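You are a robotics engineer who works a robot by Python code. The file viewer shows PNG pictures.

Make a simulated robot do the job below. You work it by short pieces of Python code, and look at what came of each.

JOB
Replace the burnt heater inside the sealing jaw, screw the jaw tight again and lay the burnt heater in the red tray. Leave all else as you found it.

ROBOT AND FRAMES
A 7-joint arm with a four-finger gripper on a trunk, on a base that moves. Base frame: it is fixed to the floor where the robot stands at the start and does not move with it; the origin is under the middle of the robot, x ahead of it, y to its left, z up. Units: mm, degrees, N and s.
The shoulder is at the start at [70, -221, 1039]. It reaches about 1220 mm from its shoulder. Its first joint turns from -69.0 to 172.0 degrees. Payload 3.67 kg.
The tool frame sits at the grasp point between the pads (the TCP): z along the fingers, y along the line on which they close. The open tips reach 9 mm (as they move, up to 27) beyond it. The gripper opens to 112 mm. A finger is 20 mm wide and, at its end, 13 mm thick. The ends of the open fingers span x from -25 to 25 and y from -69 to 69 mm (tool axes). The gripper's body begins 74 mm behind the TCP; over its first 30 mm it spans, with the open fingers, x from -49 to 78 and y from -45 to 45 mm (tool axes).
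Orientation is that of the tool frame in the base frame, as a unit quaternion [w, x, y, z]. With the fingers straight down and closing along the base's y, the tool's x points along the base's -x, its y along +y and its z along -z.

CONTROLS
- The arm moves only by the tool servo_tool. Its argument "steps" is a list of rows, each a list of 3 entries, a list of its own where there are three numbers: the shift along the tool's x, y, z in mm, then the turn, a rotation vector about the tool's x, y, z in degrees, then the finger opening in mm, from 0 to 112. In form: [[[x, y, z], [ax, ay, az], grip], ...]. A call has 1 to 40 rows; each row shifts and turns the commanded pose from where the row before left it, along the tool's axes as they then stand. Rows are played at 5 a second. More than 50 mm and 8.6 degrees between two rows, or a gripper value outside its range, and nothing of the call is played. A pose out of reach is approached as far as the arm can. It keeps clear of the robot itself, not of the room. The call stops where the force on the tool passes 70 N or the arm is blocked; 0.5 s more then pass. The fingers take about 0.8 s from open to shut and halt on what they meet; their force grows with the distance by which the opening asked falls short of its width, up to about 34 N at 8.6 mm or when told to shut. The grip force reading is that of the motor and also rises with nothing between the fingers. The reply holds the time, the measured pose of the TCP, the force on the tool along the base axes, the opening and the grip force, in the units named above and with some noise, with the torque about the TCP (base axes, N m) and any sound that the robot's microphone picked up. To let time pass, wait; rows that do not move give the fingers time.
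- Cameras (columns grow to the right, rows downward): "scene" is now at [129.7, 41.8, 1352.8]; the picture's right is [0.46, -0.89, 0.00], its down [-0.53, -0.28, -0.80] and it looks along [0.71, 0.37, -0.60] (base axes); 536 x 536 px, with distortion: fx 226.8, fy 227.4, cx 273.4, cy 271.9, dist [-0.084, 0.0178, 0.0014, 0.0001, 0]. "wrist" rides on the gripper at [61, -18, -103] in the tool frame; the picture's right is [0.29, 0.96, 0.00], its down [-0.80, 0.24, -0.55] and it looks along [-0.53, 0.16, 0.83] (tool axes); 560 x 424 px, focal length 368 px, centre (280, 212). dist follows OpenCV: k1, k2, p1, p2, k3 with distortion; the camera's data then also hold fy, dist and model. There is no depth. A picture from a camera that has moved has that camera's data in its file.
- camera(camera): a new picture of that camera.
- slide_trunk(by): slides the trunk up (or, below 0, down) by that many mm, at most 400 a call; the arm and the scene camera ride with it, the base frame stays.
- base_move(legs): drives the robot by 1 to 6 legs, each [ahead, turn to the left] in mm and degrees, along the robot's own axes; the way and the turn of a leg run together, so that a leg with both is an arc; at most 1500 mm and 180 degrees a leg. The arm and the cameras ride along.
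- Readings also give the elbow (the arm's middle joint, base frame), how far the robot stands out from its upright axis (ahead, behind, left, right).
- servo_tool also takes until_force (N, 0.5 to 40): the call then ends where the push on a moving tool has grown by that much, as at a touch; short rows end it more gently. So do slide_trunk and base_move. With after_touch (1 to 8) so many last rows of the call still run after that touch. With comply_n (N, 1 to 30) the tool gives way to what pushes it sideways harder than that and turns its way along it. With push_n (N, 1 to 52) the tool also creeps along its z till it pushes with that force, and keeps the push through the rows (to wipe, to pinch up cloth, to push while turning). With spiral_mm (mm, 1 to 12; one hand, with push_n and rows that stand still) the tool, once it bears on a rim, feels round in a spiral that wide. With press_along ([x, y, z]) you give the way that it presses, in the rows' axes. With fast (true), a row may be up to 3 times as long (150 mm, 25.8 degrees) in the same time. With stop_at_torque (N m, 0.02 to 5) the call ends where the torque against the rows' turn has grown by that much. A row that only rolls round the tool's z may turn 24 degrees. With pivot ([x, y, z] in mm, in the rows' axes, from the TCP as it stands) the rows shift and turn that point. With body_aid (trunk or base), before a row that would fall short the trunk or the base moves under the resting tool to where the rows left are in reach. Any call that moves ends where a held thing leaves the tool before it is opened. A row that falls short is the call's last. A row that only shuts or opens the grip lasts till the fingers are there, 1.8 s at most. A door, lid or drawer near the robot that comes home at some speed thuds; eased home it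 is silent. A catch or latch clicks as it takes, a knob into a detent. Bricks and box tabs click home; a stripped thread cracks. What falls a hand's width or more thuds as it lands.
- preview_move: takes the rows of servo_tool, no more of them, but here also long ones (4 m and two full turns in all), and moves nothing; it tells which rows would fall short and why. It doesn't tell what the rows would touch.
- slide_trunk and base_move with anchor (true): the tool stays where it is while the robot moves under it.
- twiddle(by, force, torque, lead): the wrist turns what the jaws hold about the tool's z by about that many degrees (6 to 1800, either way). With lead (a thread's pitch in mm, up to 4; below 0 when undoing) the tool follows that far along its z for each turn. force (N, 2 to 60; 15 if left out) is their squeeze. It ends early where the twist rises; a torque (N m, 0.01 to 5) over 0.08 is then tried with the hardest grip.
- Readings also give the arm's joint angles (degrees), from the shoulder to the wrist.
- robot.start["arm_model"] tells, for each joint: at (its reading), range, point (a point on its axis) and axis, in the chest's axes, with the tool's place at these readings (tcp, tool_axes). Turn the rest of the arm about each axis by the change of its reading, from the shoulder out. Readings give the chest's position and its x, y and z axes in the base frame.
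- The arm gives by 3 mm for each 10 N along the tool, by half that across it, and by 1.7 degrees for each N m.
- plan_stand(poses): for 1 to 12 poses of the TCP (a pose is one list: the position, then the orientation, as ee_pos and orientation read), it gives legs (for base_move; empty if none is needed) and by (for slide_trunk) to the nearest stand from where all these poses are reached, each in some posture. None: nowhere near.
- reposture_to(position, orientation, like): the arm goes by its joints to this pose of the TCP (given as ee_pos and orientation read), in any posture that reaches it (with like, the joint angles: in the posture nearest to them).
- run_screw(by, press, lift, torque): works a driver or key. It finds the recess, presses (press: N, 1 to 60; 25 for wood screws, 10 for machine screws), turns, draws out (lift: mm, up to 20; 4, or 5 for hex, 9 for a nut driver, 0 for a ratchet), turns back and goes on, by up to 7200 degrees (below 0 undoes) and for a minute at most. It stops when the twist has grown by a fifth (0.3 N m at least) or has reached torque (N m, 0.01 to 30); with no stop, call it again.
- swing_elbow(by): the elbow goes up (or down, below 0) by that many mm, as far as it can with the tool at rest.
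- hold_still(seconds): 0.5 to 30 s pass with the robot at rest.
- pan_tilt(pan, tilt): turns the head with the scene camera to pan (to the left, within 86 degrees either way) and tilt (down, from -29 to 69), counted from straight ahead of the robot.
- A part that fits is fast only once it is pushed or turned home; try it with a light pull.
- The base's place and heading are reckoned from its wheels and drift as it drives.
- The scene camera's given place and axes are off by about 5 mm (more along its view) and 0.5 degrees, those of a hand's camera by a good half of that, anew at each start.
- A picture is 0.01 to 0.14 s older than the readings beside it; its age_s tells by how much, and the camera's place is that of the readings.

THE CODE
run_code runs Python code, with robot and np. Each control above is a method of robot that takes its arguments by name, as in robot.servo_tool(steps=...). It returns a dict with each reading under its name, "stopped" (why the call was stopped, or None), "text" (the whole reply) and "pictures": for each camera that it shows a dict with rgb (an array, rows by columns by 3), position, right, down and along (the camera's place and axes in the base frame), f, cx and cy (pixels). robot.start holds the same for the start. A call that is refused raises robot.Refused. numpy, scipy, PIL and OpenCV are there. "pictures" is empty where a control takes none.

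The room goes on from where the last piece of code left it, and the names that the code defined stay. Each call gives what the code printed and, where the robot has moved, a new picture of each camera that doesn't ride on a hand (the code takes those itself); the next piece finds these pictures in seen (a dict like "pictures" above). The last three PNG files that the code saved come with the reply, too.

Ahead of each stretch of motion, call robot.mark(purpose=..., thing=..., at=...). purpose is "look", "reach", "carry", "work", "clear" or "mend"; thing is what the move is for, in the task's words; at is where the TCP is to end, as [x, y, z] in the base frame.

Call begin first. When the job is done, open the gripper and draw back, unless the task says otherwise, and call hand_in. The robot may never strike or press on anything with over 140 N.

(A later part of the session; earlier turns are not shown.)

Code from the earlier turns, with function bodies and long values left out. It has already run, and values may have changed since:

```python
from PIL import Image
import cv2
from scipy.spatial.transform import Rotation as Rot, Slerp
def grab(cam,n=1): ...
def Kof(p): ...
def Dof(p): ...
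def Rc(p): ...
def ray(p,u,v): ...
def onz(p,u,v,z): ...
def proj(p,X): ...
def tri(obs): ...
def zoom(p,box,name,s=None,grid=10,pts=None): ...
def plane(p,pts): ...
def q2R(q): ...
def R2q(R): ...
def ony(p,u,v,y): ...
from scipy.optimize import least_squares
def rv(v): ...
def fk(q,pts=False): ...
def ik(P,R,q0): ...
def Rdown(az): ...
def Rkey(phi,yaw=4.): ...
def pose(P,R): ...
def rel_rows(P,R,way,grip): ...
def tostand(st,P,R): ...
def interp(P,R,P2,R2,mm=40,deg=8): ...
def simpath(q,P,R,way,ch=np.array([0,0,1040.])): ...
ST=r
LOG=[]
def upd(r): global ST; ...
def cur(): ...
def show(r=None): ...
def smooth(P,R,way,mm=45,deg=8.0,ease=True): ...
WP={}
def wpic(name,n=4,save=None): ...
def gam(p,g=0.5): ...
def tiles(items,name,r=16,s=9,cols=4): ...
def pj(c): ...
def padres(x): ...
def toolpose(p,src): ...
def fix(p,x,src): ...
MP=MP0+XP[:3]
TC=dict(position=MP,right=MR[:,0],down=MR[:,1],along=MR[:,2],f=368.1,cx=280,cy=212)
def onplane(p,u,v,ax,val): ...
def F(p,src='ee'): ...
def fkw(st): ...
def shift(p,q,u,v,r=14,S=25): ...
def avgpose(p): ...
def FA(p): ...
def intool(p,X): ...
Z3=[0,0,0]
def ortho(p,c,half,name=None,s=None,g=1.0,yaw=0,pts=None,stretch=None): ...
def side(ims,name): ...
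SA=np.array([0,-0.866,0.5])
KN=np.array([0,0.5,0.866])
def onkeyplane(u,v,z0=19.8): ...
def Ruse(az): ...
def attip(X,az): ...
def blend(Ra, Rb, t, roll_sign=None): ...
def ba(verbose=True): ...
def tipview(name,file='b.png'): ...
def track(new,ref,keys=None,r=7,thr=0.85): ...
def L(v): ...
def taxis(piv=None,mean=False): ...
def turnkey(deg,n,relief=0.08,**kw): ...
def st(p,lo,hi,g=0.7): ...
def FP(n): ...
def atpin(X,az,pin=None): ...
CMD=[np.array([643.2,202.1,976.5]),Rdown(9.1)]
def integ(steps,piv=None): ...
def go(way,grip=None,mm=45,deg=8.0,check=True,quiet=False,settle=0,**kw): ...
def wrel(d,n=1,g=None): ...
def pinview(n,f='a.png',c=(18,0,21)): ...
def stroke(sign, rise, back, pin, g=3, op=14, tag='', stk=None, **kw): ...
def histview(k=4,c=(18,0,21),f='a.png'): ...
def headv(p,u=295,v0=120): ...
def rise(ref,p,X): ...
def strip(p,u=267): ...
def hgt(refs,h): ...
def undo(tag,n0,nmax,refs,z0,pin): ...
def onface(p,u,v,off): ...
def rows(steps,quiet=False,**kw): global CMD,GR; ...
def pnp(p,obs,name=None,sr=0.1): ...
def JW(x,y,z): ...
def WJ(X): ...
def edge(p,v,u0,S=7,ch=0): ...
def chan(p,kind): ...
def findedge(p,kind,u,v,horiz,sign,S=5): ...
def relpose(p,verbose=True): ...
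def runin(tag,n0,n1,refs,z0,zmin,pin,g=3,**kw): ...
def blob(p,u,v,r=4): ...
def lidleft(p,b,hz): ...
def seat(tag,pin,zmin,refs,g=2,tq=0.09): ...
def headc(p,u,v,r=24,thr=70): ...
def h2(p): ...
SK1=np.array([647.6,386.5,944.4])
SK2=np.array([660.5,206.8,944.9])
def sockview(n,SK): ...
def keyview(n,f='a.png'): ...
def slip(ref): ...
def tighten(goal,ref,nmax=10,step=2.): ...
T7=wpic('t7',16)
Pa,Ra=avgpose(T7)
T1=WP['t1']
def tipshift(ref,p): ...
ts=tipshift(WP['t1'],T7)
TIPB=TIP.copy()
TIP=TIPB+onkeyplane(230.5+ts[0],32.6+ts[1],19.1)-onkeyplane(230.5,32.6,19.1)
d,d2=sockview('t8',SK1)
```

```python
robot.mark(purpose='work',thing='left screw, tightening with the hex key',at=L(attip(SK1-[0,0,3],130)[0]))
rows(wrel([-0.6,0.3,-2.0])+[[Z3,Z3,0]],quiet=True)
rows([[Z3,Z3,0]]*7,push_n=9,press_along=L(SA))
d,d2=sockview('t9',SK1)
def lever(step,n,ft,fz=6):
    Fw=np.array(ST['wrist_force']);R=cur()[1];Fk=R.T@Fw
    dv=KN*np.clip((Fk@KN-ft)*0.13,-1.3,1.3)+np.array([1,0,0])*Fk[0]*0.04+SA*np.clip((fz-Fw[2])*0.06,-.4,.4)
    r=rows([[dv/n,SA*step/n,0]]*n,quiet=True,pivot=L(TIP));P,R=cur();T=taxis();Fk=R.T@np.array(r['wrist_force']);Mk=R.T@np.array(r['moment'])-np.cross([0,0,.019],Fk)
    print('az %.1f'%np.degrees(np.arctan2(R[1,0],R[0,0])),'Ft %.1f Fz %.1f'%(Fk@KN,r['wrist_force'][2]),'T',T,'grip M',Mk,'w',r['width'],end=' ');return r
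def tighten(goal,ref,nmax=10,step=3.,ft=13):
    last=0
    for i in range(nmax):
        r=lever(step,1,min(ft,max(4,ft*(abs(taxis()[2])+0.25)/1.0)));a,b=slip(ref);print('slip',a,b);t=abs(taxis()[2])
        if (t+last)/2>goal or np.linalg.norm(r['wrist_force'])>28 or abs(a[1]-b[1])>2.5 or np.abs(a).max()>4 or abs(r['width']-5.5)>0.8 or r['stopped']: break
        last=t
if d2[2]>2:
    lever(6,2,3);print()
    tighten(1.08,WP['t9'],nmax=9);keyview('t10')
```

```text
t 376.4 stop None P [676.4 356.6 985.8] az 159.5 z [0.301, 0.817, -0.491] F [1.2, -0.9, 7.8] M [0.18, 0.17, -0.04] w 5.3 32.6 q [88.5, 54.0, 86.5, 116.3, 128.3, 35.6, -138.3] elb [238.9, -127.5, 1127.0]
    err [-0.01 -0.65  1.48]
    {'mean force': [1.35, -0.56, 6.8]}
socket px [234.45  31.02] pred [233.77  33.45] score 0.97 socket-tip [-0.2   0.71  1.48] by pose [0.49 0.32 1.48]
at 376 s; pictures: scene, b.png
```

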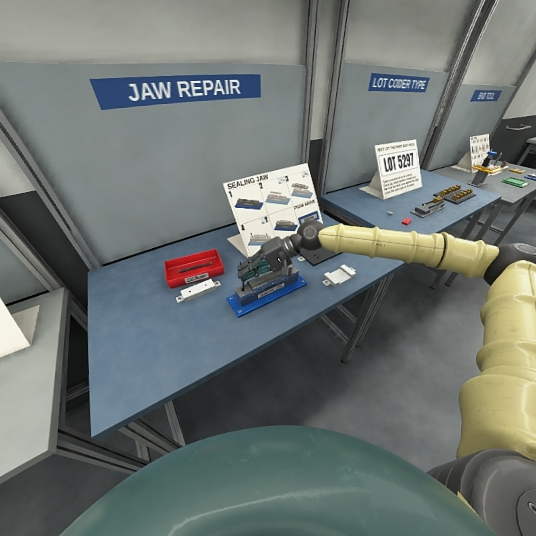

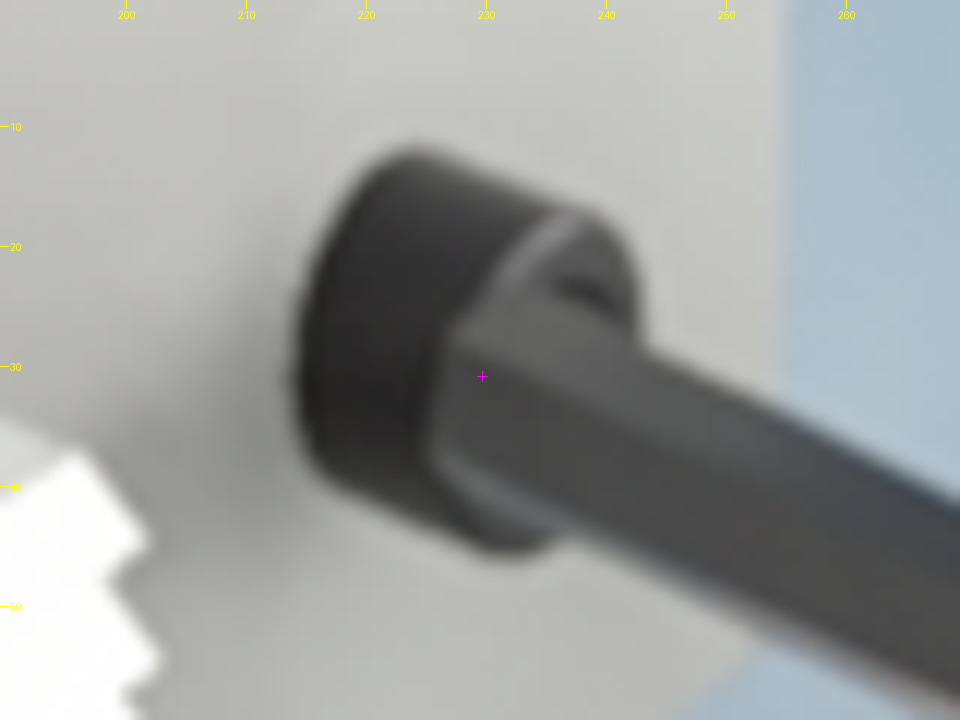

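```python
vr=(TIP-MP)/np.linalg.norm(TIP-MP);TIP=TIP-2.6*vr;print(TIP)
Pa,Ra=avgpose(WP['t9']);d=onz(FA(WP['t9']),234.45,31.0,944.4)-(Pa+Ra@TIP);print(d)
robot.mark(purpose='mend',thing='hex key into the left screw',at=L(cur()[0]+d-[0,0,3.5]))
rows(wrel([0,0,2.0])+wrel([d[0],d[1],0])+[[Z3,Z3,0]],quiet=True)
d,d2=sockview('t9b',SK1)
rows([[Z3,Z3,0]]*6,push_n=9,press_along=L(SA))
d,d2=sockview('t9',SK1)
```

```text
[ 37.62 -28.87  33.67]
[0.91 2.56 0.04]
socket px [234.37  33.03] pred [232.34  33.78] score 0.97 socket-tip [-0.32 -0.61  2.42] by pose [-0.44 -1.7   2.42]
t 378.5 stop None P [678.3 358.8 982.6] az 159.5 z [0.298, 0.818, -0.492] F [-0.4, -1.2, 8.6] M [0.23, 0.31, 0.05] w 5.3 32.2 q [88.2, 53.5, 86.4, 116.1, 128.2, 35.5, -138.3] elb [239.6, -125.0, 1126.5]
    err [-0.3  -0.83  1.68]
    {'mean force': [-0.73, -0.69, 6.76]}
socket px [236.54  34.5 ] pred [237.09  33.87] score 0.98 socket-tip [-0.47 -1.2   3.75] by pose [-0.57 -0.9   3.75]
at 379 s; pictures: scene, b.png
```

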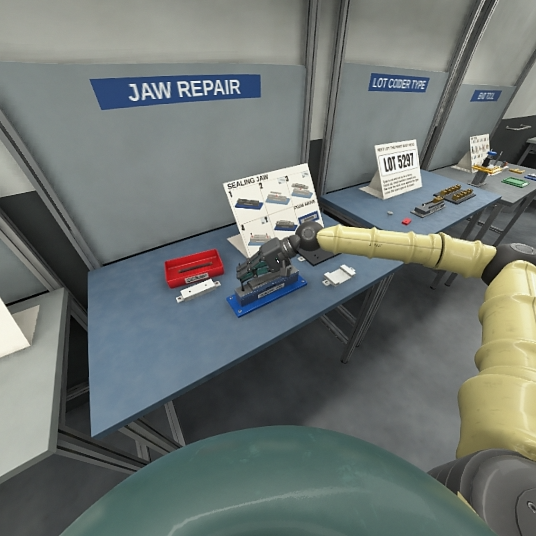

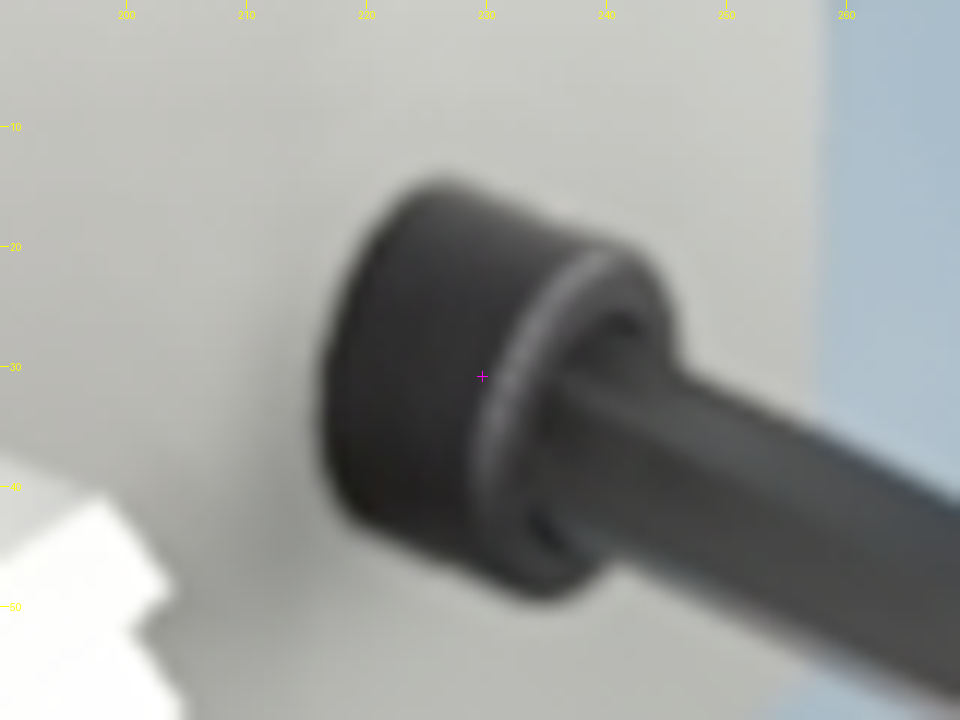

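```python
TIP=TIP-0.5*vr
robot.mark(purpose='work',thing='left screw, tightening with the hex key',at=L(attip(SK1-[0,0,3],130)[0]))
lever(6,2,4);print()
tighten(1.08,WP['t9'],nmax=6);keyview('t10');print(cur()[0]+cur()[1]@TIP)
```

```text
az 153.9 Ft 1.4 Fz 9.0 T [-0.09 -0.09  0.29] grip M [0.02 0.31 0.07] w 5.3 
az 151.3 Ft 6.4 Fz 9.1 T [-0.38 -0.43  0.76] grip M [-0.06  0.32 -0.51] w 5.5 slip [-0.67 -0.11] [-0.81  0.64]
az 148.3 Ft 7.1 Fz 7.9 T [-0.33 -0.37  0.69] grip M [-0.13  0.23 -0.48] w 5.5 slip [ 0.21 -0.75] [-2.27  0.14]
az 145.4 Ft 9.4 Fz 8.6 T [-0.45 -0.4   0.93] grip M [-0.14  0.32 -0.62] w 5.5 slip [ 0.21 -0.78] [-2.48  0.45]
az 142.6 Ft 11.6 Fz 9.9 T [-0.62 -0.4   0.9 ] grip M [-0.1   0.23 -0.57] w 5.5 slip [-0.05 -0.88] [-1.94  0.78]
az 139.4 Ft 13.4 Fz 6.4 T [-0.68 -0.36  0.89] grip M [-0.14  0.12 -0.58] w 5.5 slip [ 0.41 -1.07] [-2.02  0.83]
az 136.2 Ft 13.0 Fz 6.3 T [-0.62 -0.23  0.93] grip M [-0.13  0.21 -0.54] w 5.5 slip [ 0.44 -1.17] [-3.28  0.15]
[649.13 388.56 939.95]
at 383 s; pictures: scene, a.png
```

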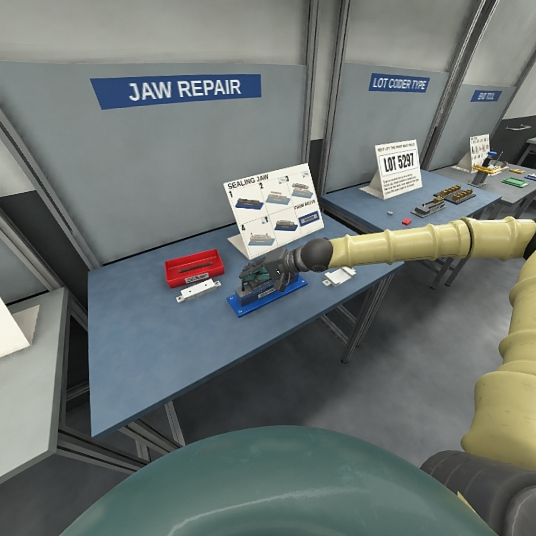

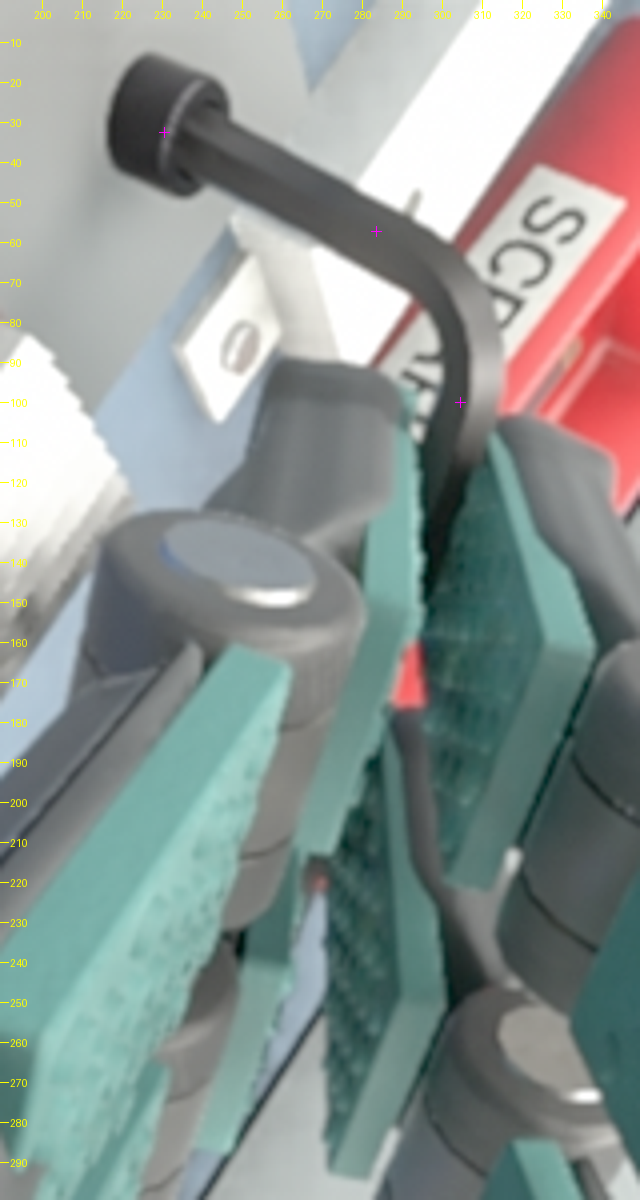

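```python
robot.mark(purpose='mend',thing='grip on the hex key',at=L(SK1+[30,-20,46]))
Fk=cur()[1].T@np.array(ST['wrist_force'])
rows([[Fk*[.12,.12,.2]/2,-SA*2.2,0]]*2,pivot=L(TIP));print(taxis())
Fk=cur()[1].T@np.array(ST['wrist_force'])
if np.linalg.norm(Fk)>3 or abs(taxis()[2])>0.15: rows([[Fk*[.12,.12,.2],-SA*1.0,0]],pivot=L(TIP));print(taxis())
T11=wpic('t11',4)
rows([[Z3,Z3,14],[Z3,Z3,14]])
T12=wpic('t12',8)
side([Image.fromarray(gam(p,.7)['rgb'][:320,190:350]).resize((560,1120),Image.BICUBIC) for p in (T11,T12)],'a.png')
```

```text
t 383.8 stop None P [667. 351. 981.] az 139.7 z [0.558, 0.668, -0.493] F [2.4, 3.1, 2.9] M [0.21, -0.06, -0.06] w 5.5 32.5 q [112.2, 52.9, 57.2, 126.0, 92.7, 10.0, -89.6] elb [227.4, -119.1, 1249.0]
    err [-0.7  -0.32 -0.98]
[-0.02 -0.02  0.09]
t 384.5 stop None P [668.6 351.1 979.9] az 141.0 z [0.544, 0.679, -0.493] F [2.7, -1.0, 1.4] M [0.03, -0.05, -0.09] w 5.5 31.8 q [111.1, 53.3, 58.7, 125.5, 99.7, 11.1, -97.5] elb [225.8, -120.5, 1243.1]
    err [ 0.02 -0.87 -1.85]
[ 0.02  0.03 -0.01]
t 385.2 stop None P [667.5 351.4 980.4] az 140.9 z [0.544, 0.677, -0.495] F [-1.3, -1.1, 0.2] M [0.01, -0.01, 0.01] w 14.2 0.1 q [111.3, 53.2, 58.4, 125.5, 99.4, 11.0, -97.2] elb [226.9, -121.5, 1245.5]
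    err [-0.93 -0.52 -1.05]
    {'mean force': [1.13, 0.5, 0.5]}
at 385 s; pictures: scene, a.png
```

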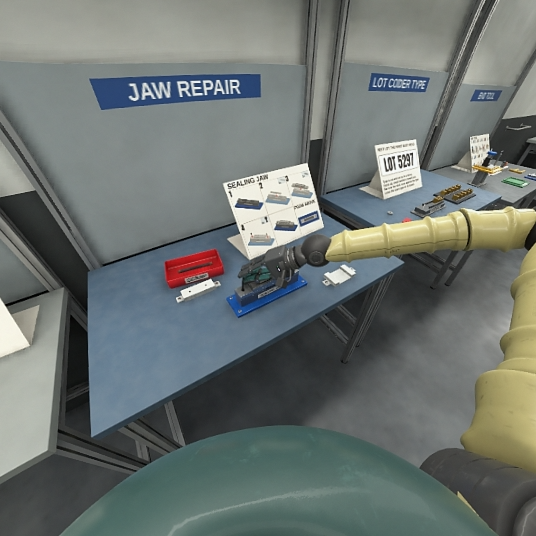

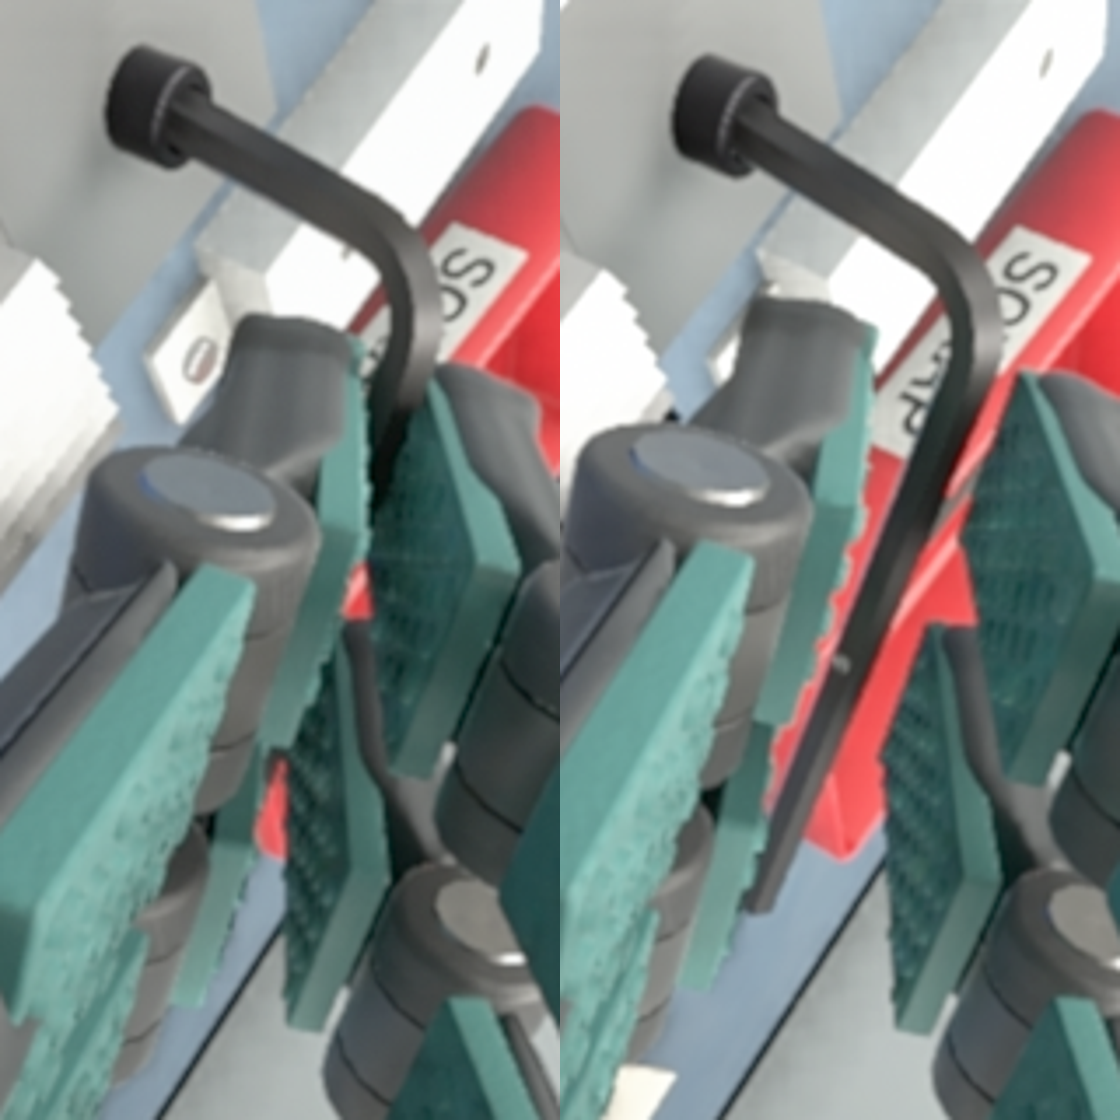

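```python
def keyfit(p,sock,dot,end,SK,az0):
    c=FA(p);off=onz(c,*sock,SK[2])-SK
    # key frame: x to the bend along the long arm, z up; origin at the socket's mouth
    def f(x):
        R=rv([0,0,x[0]])@rv([x[1],x[2],0]);O=SK+x[3:6]
        pts=np.array([O,O+R@[-45,2,29.8],O+R@[-92,0,29.8]])
        return np.r_[(proj(c,pts)-[sock,dot,end]).ravel()/0.7,x[1:3]/2.5,x[3:6]/0.9]
    s=least_squares(f,[az0,0,0,0,0,0]);print('key az, tilts, offset',s.x,s.fun[:6].round(1));return s.x
kx=keyfit(T12,(238.3,35.3),(270,189.4),(247,260),SK1,146)
KAZ=float(kx[0])
def keygrip(SK,az,phi,depth,xt=37.5):
    R=Rdown(az)@rv([phi,0,0]);return SK+[0,0,29.8]-R@[xt,0,depth],R
go([keygrip(SK1,(KAZ+141)/2,-45,17),keygrip(SK1,KAZ,-25,17),keygrip(SK1,KAZ,0,17)],grip=22,deg=7,settle=3)
T13=wpic('t13',8);zoom(gam(T13,.7),(200,0,380,300),'a.png',pts=proj(TC,[[x,0,17] for x in (37.5,20,0,-20,-50)]+[[37.5,0,46.8]]))
```

```text
key az, tilts, offset [149.18  -3.3   -5.08  -1.    -0.95  -1.16] [ 0.3  0.6  0.2 -1.  -0.1  0.4]
t 387.9 stop None P [680.6 367.6 990.8] az 148.8 z [-0.008, -0.006, -1.0] F [-0.4, -0.1, 0.2] M [0.0, 0.02, -0.02] w 22.2 0.1 q [124.6, 24.9, 56.3, 109.8, 116.0, 65.8, -97.8] elb [376.6, 47.3, 1397.3]
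    err [ 0.63  0.25 -0.31]
    {'mean force': [0.06, -0.36, 0.08]}
at 388 s; pictures: scene, a.png
```

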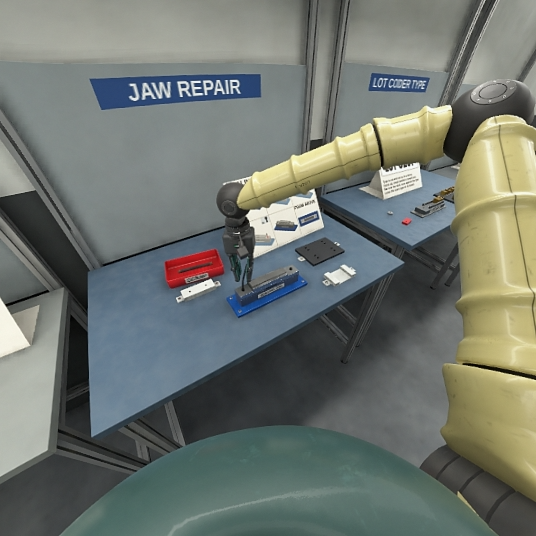

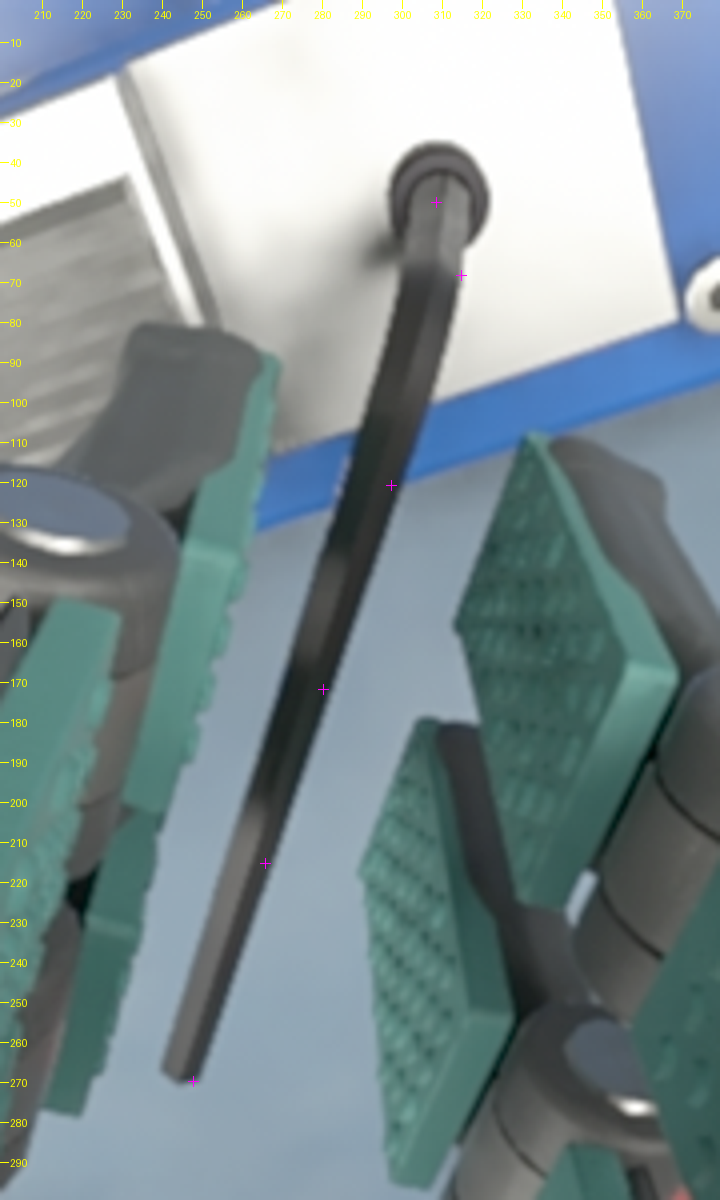

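```python
X,res=tri([(FA(T12),247,259),(FA(T13),244,267.5)]);Xs,res2=tri([(FA(T12),238.3,35.3),(FA(T13),309.3,50)])
print(X,res,Xs,res2);v=X-Xs;print(np.hypot(*v[:2]),v[2],np.degrees(np.arctan2(-v[1],-v[0])))
sag=np.degrees(np.arcsin(29.8/np.linalg.norm(v))-np.arcsin(v[2]/np.linalg.norm(v)));print('sag',sag,np.linalg.norm(v))
```

```text
[728.66 336.53 964.02] [array([0. , 0.6]), array([ 0.5, -0.5])] [647.81 386.51 942.14] [array([-0.1,  0.5]), array([ 0.2, -0.3])]
95.05516200114593 21.880151660115303 148.27456501415216
sag 4.826261975769113 97.5408881430436
at 388 s; pictures: none, as the robot has not moved
```

```python
PV=np.array([37.5,0,48.5])
rows([[[0,0,0.5],[0,2.4,0],16],[[0,0,0.5],[0,2.4,0],14],[Z3,Z3,14],[Z3,Z3,0]],pivot=L(PV))
rows([[Z3,[0,-2.4,0],0],[Z3,[0,-2.4,0],0]],pivot=L(PV))
rows([[Z3,Z3,0]]*3,push_n=6)
T14=wpic('t14',8);zoom(gam(T14,.7),(240,10,380,150),'a.png',pts=proj(TC,[[x,0,17] for x in (37.5,20,0)]+[[37.5,0,46.8]]))
Pa,Ra=avgpose(T14);print(Ra.T@(SK1-Pa))
```

```text
t 389.2 stop None P [682.5 362.9 983.5] az 148.7 z [-0.077, 0.042, -0.996] F [-0.5, 1.1, 0.2] M [0.01, 0.01, -0.01] w 4.6 31.7 q [122.8, 25.2, 56.5, 107.1, 120.5, 67.4, -102.0] elb [381.4, 39.9, 1386.6]
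    err [-0.67 -1.92 -2.63]
    {'mean force': [0.22, -0.24, -0.3]}
t 390.1 stop None P [679.5 366.2 988.6] az 148.8 z [-0.002, -0.008, -1.0] F [1.6, -0.8, -1.7] M [-0.04, -0.13, 0.0] w 4.6 31.9 q [125.1, 24.6, 55.5, 109.9, 116.2, 65.0, -98.1] elb [374.4, 48.6, 1400.8]
    err [-0.2  -0.54 -0.78]
t 390.8 stop None P [680.1 366.3 987.3] az 148.8 z [-0.005, -0.003, -1.0] F [3.6, -2.3, 7.0] M [0.01, 0.08, 0.0] w 4.6 31.4 q [124.9, 24.6, 55.5, 109.8, 116.3, 65.0, -98.3] elb [376.8, 43.6, 1399.1]
    err [ 0.55 -0.34  2.1 ]
    {'mean force': [2.81, -2.12, 3.42]}
[38.76  1.11 43.16]
at 391 s; pictures: scene, a.png
```

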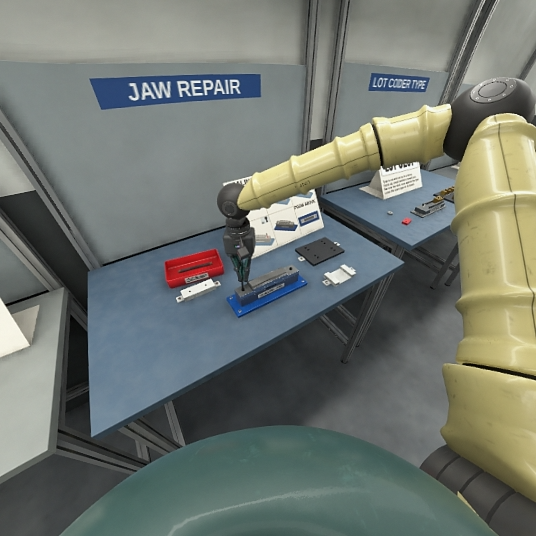

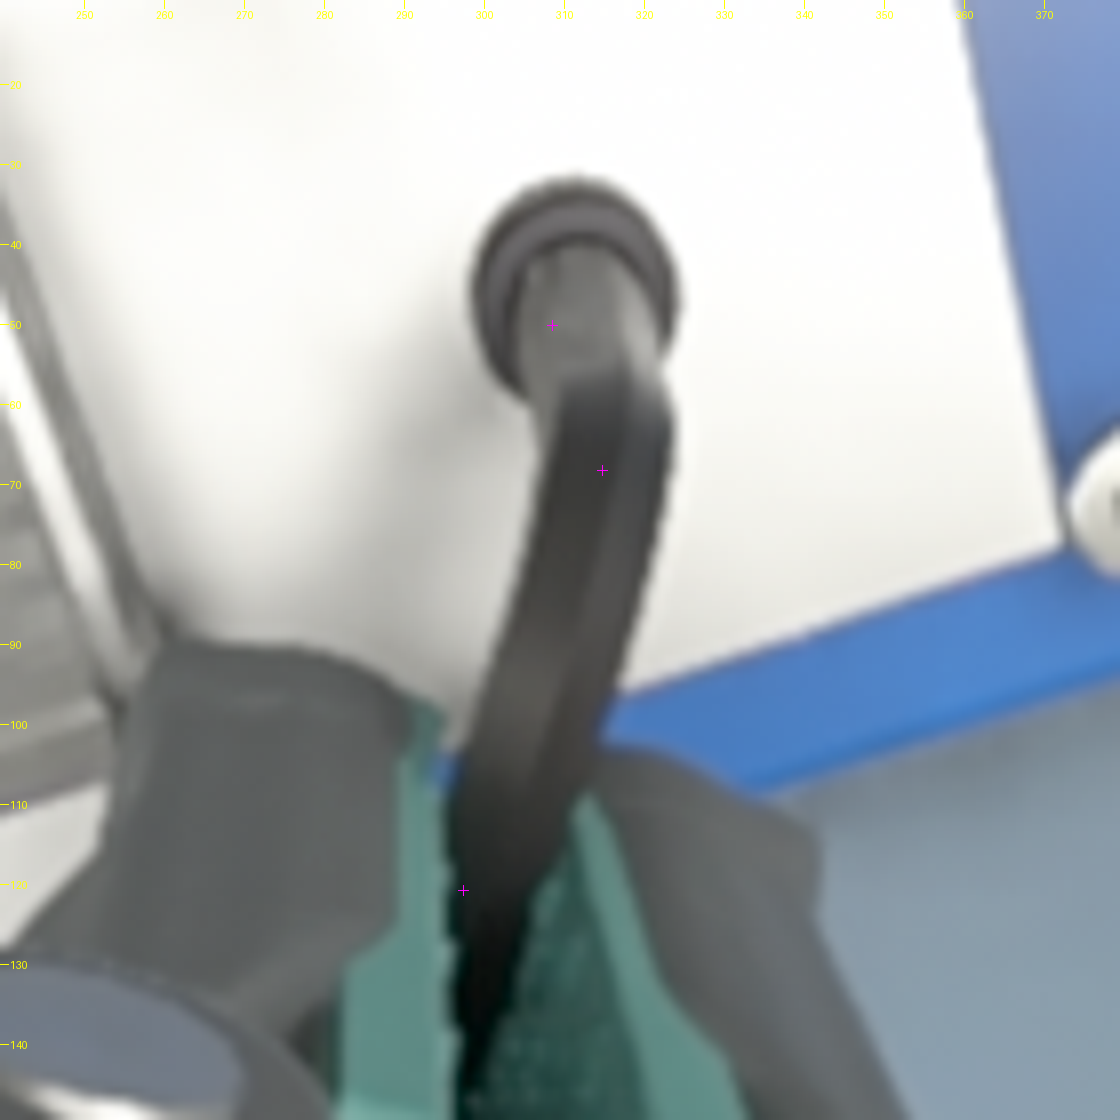

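```python
SA_T,KN_T,TIP_T=SA.copy(),KN.copy(),TIPB.copy()
SA=np.array([0,0,1.]);KN=np.array([0,1.,0]);TIP=onplane(TC,311.6,46.3,2,43.1)+[0,0,3.7];print(TIP)
def tighten(goal,ref,nmax=10,step=4.,ft=10):
    last=0
    for i in range(nmax):
        r=lever(step,1,min(ft,max(3,ft*(abs(taxis()[2])+0.25)/1.1)));p=grab('wrist',2);a=shift(ref,p,311,46,r=15,S=10)[0];print('head px',a);t=abs(taxis()[2])
        if (t+last)/2>goal or t>goal+.15 or np.linalg.norm(r['wrist_force'])>28 or np.abs(a).max()>6 or abs(r['width']-4.7)>1.3 or r['stopped'] or t<last-0.25: break
        last=t
tighten(1.2,T14,nmax=6)
T15=wpic('t15',8);zoom(gam(T15,.7),(240,10,380,150),'a.png',s=5)
```

```text
[39.62  0.19 46.8 ]
az 145.0 Ft 0.2 Fz 9.1 T [0.   0.02 0.05] grip M [ 0.    0.23 -0.04] w 4.6 head px [ 0.11 -0.29]
az 141.9 Ft 5.4 Fz 6.5 T [-0.3  -0.19  0.77] grip M [-0.04 -0.19 -0.56] w 5.1 head px [-0.57 -0.57]
az 138.2 Ft 5.9 Fz 7.8 T [-0.54 -0.45  1.02] grip M [-0.08 -0.4  -0.79] w 5.1 head px [-1.07 -0.68]
az 134.5 Ft 10.1 Fz 8.3 T [-0.77 -0.4   1.13] grip M [-0.04 -0.42 -0.74] w 5.1 head px [-1.33 -0.6 ]
az 130.7 Ft 7.8 Fz 8.7 T [-0.66 -0.3   1.16] grip M [-0.02 -0.33 -0.85] w 5.1 head px [-1.22 -0.51]
az 126.4 Ft 9.9 Fz 7.9 T [-0.82 -0.27  1.16] grip M [-0.02 -0.49 -0.77] w 5.1 head px [-1.34 -0.52]
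at 394 s; pictures: scene, a.png
```

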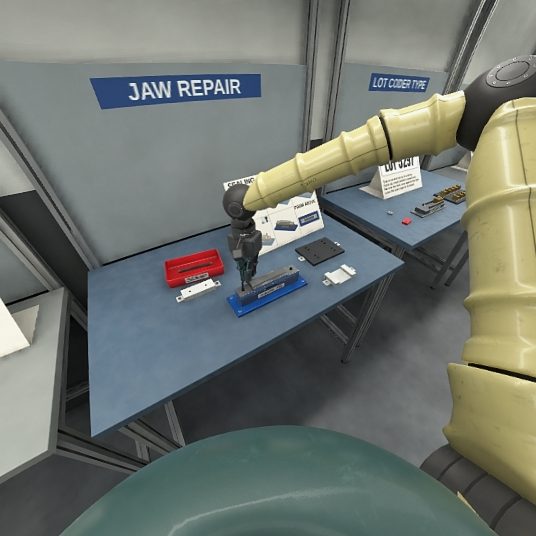

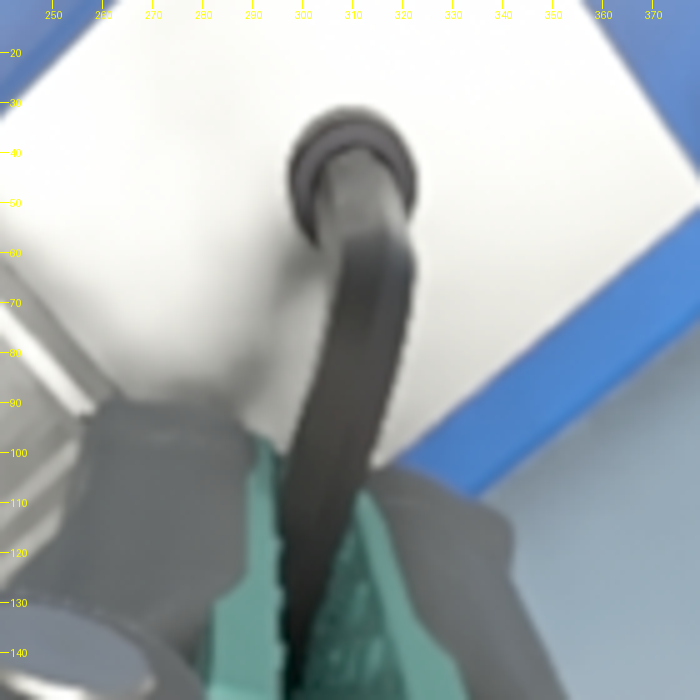

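```python
def unload():
    Fk=cur()[1].T@np.array(ST['wrist_force'])
    rows([[Fk*[.12,.12,.1]/2,-SA*2.6,0]]*2,pivot=L(TIP));print(taxis())
lever(4,1,10);print()
unload()
robot.mark(purpose='carry',thing='hex key to the right screw',at=L(SK2-Rdown(145)@TIP))
rows(wrel([0,0,4])+wrel([0,0,8]))
T16=wpic('t16',8);zoom(gam(T16,.7),(270,10,350,90),'a.png',s=8,pts=proj(TC,TIP))
def attipv(X,az): R=Rdown(az);return np.array(X,float)-R@TIP,R
if 4<ST['width']<5.8:
    go([attipv(SK1+[1,-10,24],132),attipv(SK2+[-1,12,24],144),attipv(SK2+[0,0,4],145)],settle=3)
    T17=wpic('t17',8);zoom(gam(T17,.7),(270,10,350,90),'b.png',s=12,pts=list(proj(TC,TIP))+list(proj(FA(T17),SK2)))
```

```text
az 122.4 Ft 11.8 Fz 6.8 T [-0.74 -0.07  1.25] grip M [-0.   -0.39 -0.79] w 5.1 
t 395.5 stop None P [669.4 353.8 986.3] az 125.6 z [-0.008, 0.002, -1.0] F [1.7, 0.2, 3.4] M [0.1, 0.07, -0.03] w 4.7 32.0 q [127.6, 24.9, 52.3, 111.3, 118.2, 62.7, -76.8] elb [363.0, 50.3, 1415.5]
    err [-0.69 -0.97 -0.09]
[-0.02  0.07  0.03]
t 396.4 stop None P [669.7 353.6 996.5] az 125.9 z [-0.009, -0.004, -1.0] F [-0.3, 0.6, -0.1] M [-0.05, -0.01, 0.01] w 4.7 31.6 q [128.1, 25.0, 52.7, 111.1, 118.7, 63.7, -77.2] elb [362.7, 48.7, 1422.8]
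    err [-0.32 -0.92 -1.52]
t 398.3 stop None P [693.6 181.9 992.7] az 144.3 z [-0.01, 0.001, -1.0] F [0.9, 0.2, -0.1] M [0.04, 0.03, -0.02] w 4.7 31.6 q [125.5, 37.9, 50.3, 104.2, 114.6, 69.9, -111.2] elb [296.1, -38.7, 1367.1]
    err [ 0.63 -1.61 -2.41]
    {'mean force': [-0.25, -0.43, -0.48]}
at 398 s; pictures: scene, a.png, b.png
```

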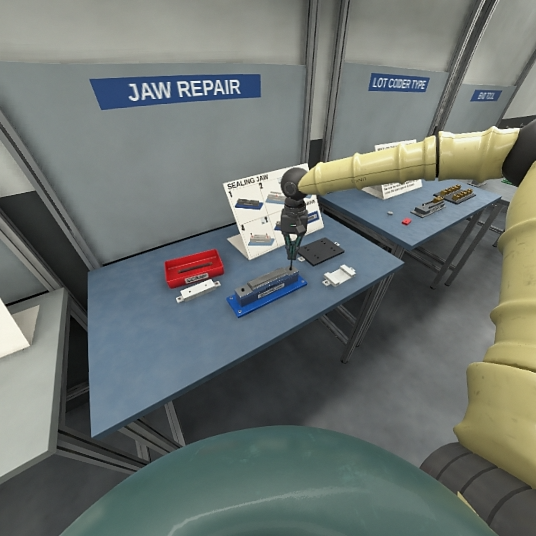

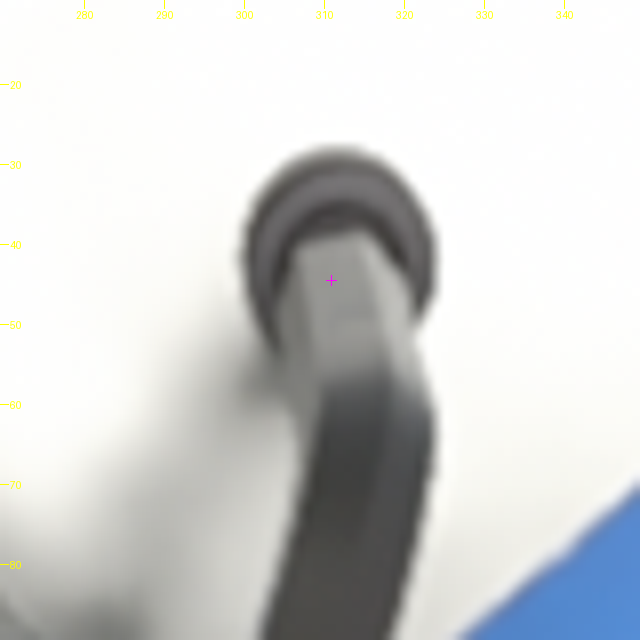

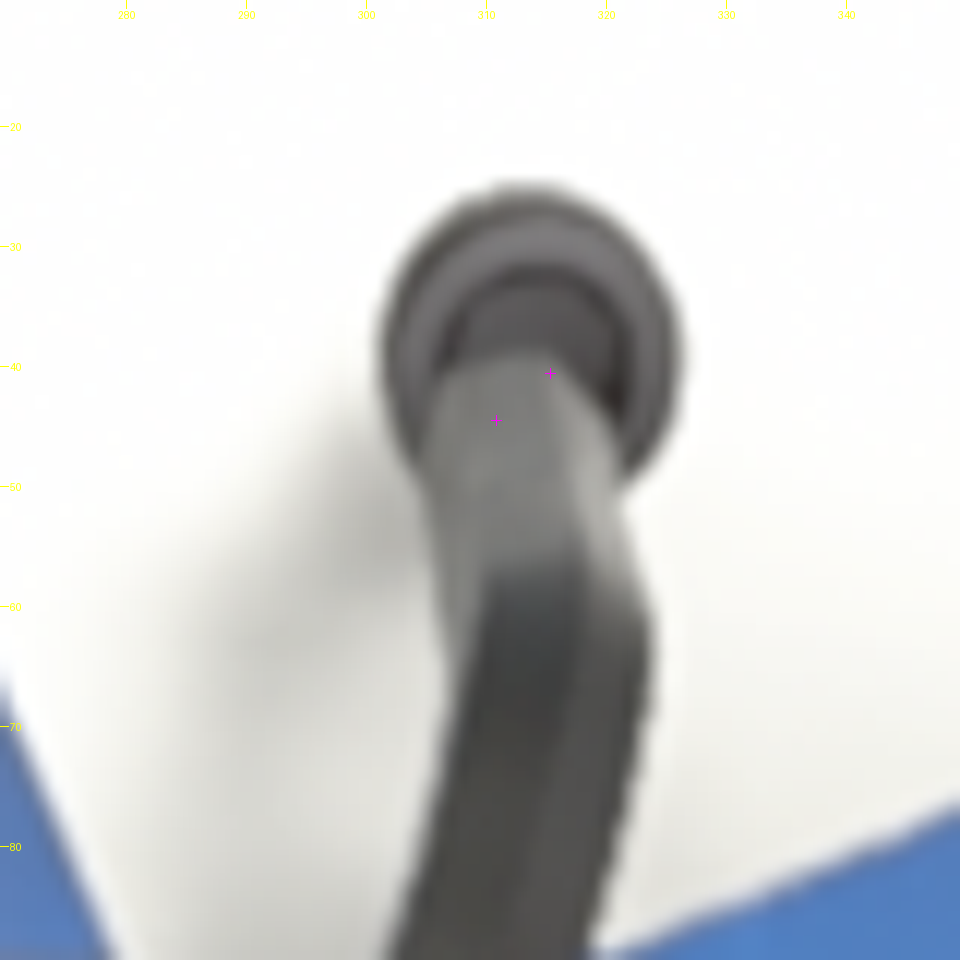

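```python
def sockv(n):
    p=wpic(n,6);Pa,Ra=avgpose(p)
    a=cv2.cvtColor(T17['rgb'],cv2.COLOR_RGB2GRAY).astype(np.float32);b=cv2.cvtColor(p['rgb'],cv2.COLOR_RGB2GRAY).astype(np.float32)
    m=cv2.matchTemplate(np.clip(b[5:65,280:345],80,200),np.clip(a[20:42,297:331],80,200),cv2.TM_CCOEFF_NORMED);j,i=np.unravel_index(m.argmax(),m.shape)
    sub=lambda l,c,r_:0.5*(l-r_)/(l-2*c+r_)
    uv=np.array([313.8+280+i+sub(*m[j,i-1:i+2])-297,39.2+5+j+sub(*m[j-1:j+2,i])-20])
    d=onplane(TC,*uv,2,(Ra.T@(SK2-Pa))[2])-TIP;print('socket px',uv,'tool offset',d)
    zoom(gam(p,.7),(270,10,350,90),'b.png',s=8,pts=proj(TC,TIP));return d
rows([[[1.6,0.2,0.3],Z3,0],[Z3,Z3,0],[Z3,Z3,0]])
d=sockv('t18')
if np.hypot(*d[:2])>0.9:
    rows([[[d[0]*.7,d[1]*.7,0],Z3,0],[Z3,Z3,0]]);d=sockv('t18')
robot.mark(purpose='work',thing='right screw, tightening with the hex key',at=L(attipv(SK2-[0,0,3.7],65)[0]))
if np.hypot(*d[:2])<1.1:
    rows([[Z3,Z3,0]]*7,push_n=9);d=sockv('t19')
```

```text
t 399.0 stop None P [690.5 182.3 993.9] az 144.3 z [-0.008, 0.001, -1.0] F [-0.3, -0.4, 0.1] M [0.01, 0.05, 0.0] w 4.7 31.8 q [125.6, 38.0, 50.3, 104.5, 114.5, 69.9, -111.0] elb [295.1, -40.7, 1368.2]
    err [-1.03 -1.85 -0.72]
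    {'mean force': [-0.44, 0.27, -0.26]}
socket px [313.33  44.9 ] tool offset [-0.19  1.24  2.46]
t 399.5 stop None P [690.5 182.3 993.8] az 144.3 z [-0.01, 0.001, -1.0] F [0.8, -0.2, 0.1] M [0.01, -0.01, -0.03] w 4.7 31.5 q [125.6, 38.0, 50.3, 104.4, 114.5, 69.9, -111.0] elb [295.1, -40.7, 1368.2]
    err [-1.28 -1.99 -0.65]
socket px [313.39  44.95] tool offset [-0.19  1.25  2.4 ]
at 400 s; pictures: scene, b.png
```

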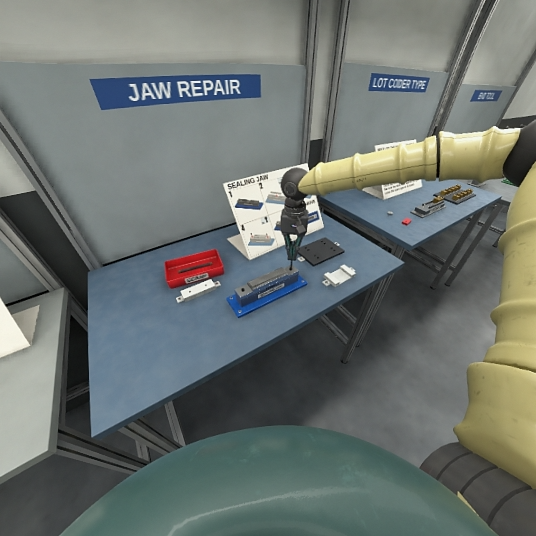

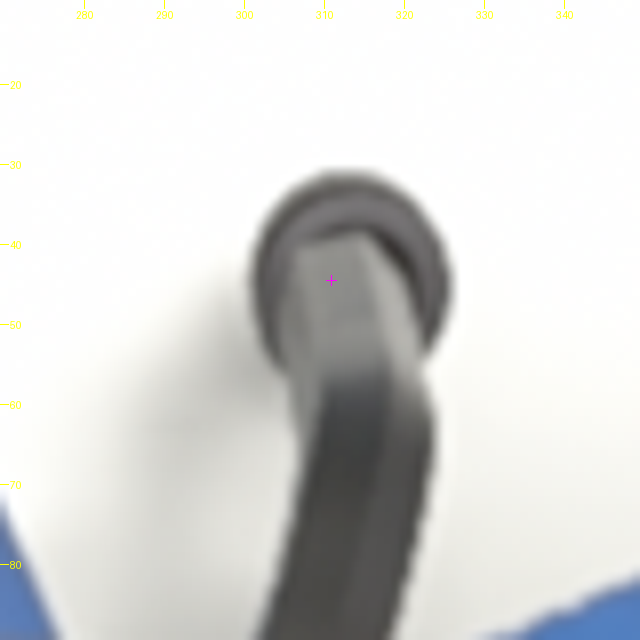

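```python
rows([[[0,0,1.6],Z3,0],[Z3,Z3,0]],quiet=True);d=sockv('t18')
if np.hypot(*d[:2])<1.2: rows([[Z3,Z3,0]]*7,push_n=9)
else: rows([[Z3,Z3,0]]*4,push_n=9,spiral_mm=2.5)
d=sockv('t19')
```

```text
socket px [311.67  47.19] tool offset [-0.96  0.74  1.24]
t 407.5 stop stopped in row 4: it sank and bears again, or is held from two sides; the commanded pose is now the measured one P [692.8 182.  985.5] az 143.8 z [-0.018, 0.021, -1.0] F [1.8, -1.5, -0.2] M [-0.07, -0.09, 0.0] w 4.7 32.1 q [124.5, 38.2, 50.5, 103.8, 115.0, 69.6, -111.1] elb [295.3, -42.2, 1363.7]
    err [ 0.27 -0.22 -0.05]
    {'mean force': [0.62, -0.35, 6.81], 'the tool went since the first touch': [2.4, -2.1, -5.7]}
socket px [313.48  43.91] tool offset [ 1.18  0.17 -5.45]
at 408 s; pictures: scene, b.png
```

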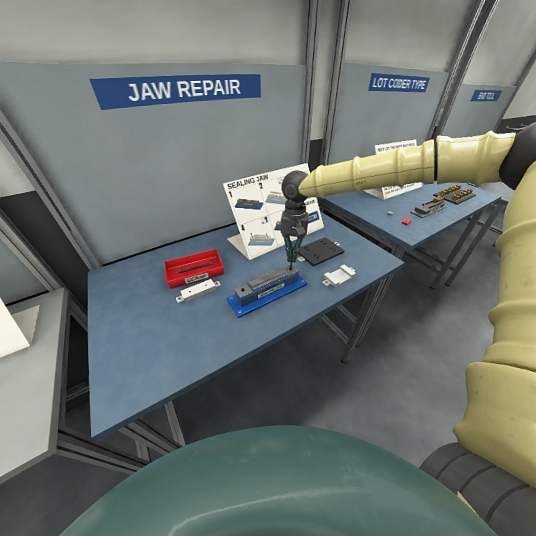

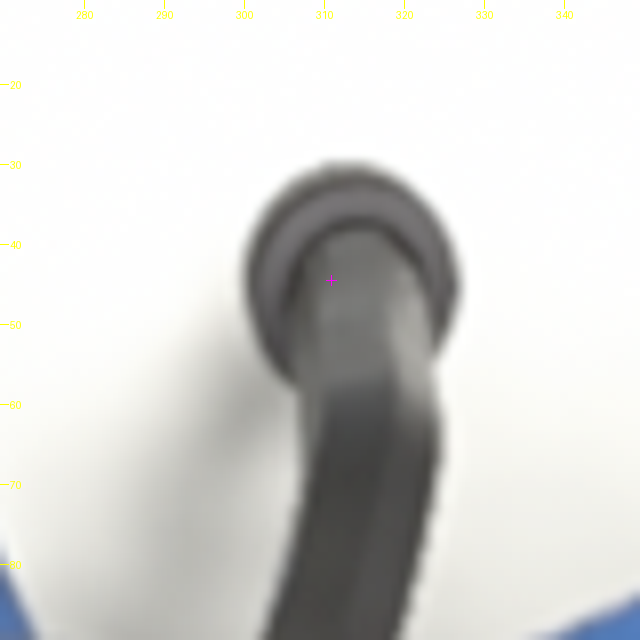

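```python
TIP=np.array([40.7,0.35,45.2]);T19=WP['t19']
lev=np.degrees(Rot.from_matrix(cur()[1].T@Rdown(143.8)).as_rotvec())
rows([[[0,0,1.2],lev,0]],pivot=L(TIP),quiet=True)
for stp,n,ft in [(18,4,3),(20,4,6),(20,4,8)]:
    r=lever(stp,n,ft);print(shift(T19,grab('wrist',2),313,44,r=15,S=10)[0])
    if abs(taxis()[2])>1.15 or r['stopped']: break
T20=wpic('t20',6);zoom(gam(T20,.7),(240,10,380,150),'a.png',s=5)
print(robot.preview_move(steps=rel_rows(*CMD,[keygrip(SK2,66,0,17),keygrip(SK2,66,-30,19),keygrip(SK2,66,-60,19)],0))['text'])
```

```text
az 126.5 Ft 2.2 Fz 2.1 T [-0.22 -0.14  0.4 ] grip M [-0.04 -0.23 -0.31] w 4.7 [-0.28 -0.33]
az 106.8 Ft 3.2 Fz 5.5 T [-0.65 -0.18  0.66] grip M [-0.08 -0.41 -0.53] w 4.7 [-0.56 -0.47]
az 86.8 Ft 11.0 Fz 2.9 T [-0.46  0.26  0.98] grip M [-0.06 -0.28 -0.54] w 4.7 [-0.26 -0.2 ]
every row is in reach
at 411 s; pictures: scene, a.png
```

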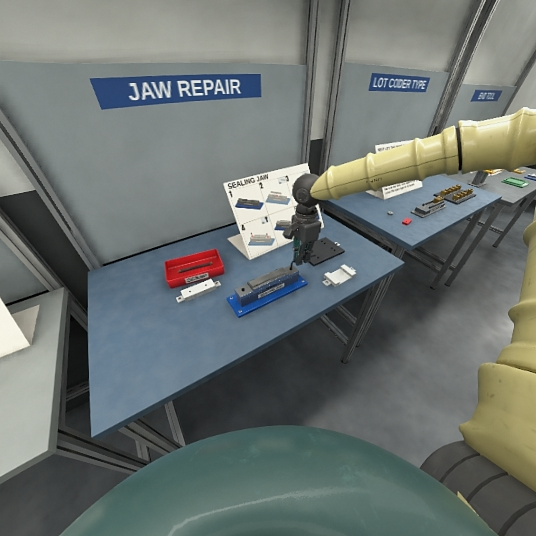

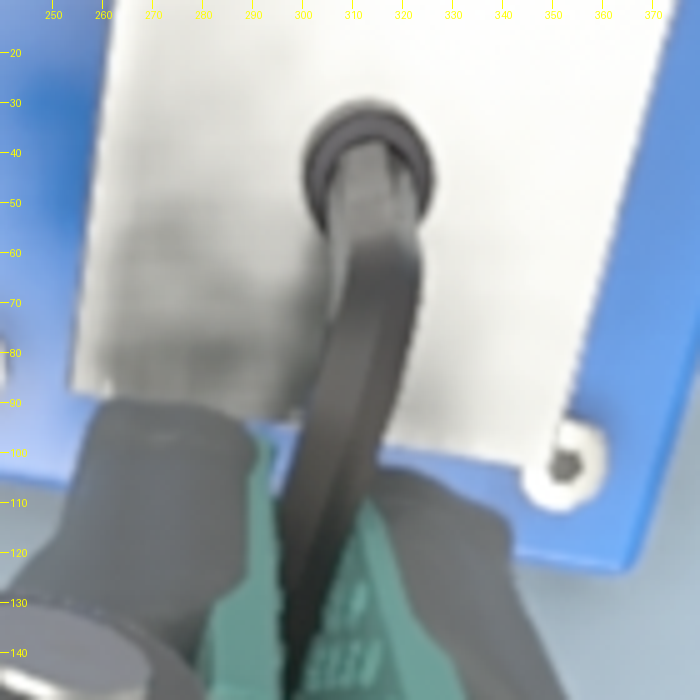

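```python
for stp,n in [(12,3),(8,2)]:
    r=lever(stp,n,11);print(shift(T19,grab('wrist',2),313,44,r=15,S=10)[0])
    if abs(taxis()[2])>1.25 or r['stopped']: break
unload()
T21=wpic('t21',6,save='a.png')
```

```text
az 75.1 Ft 8.0 Fz 6.0 T [-0.53  0.27  1.07] grip M [-0.09 -0.25 -0.75] w 5.4 [-0.76 -0.42]
az 67.3 Ft 9.7 Fz 5.8 T [-0.7   0.5   1.14] grip M [-0.07 -0.46 -0.75] w 5.4 [-1.33 -0.55]
t 413.6 stop None P [645.3 168.2 985.8] az 70.8 z [0.0, 0.01, -1.0] F [2.3, 2.8, 4.4] M [0.29, -0.12, 0.01] w 4.9 31.8 q [134.3, 37.8, 38.7, 110.6, 118.6, 61.8, -39.7] elb [260.2, -31.2, 1415.9]
    err [-0.73 -0.33  0.76]
[-0.01  0.04  0.06]
at 414 s; pictures: scene, a.png
```

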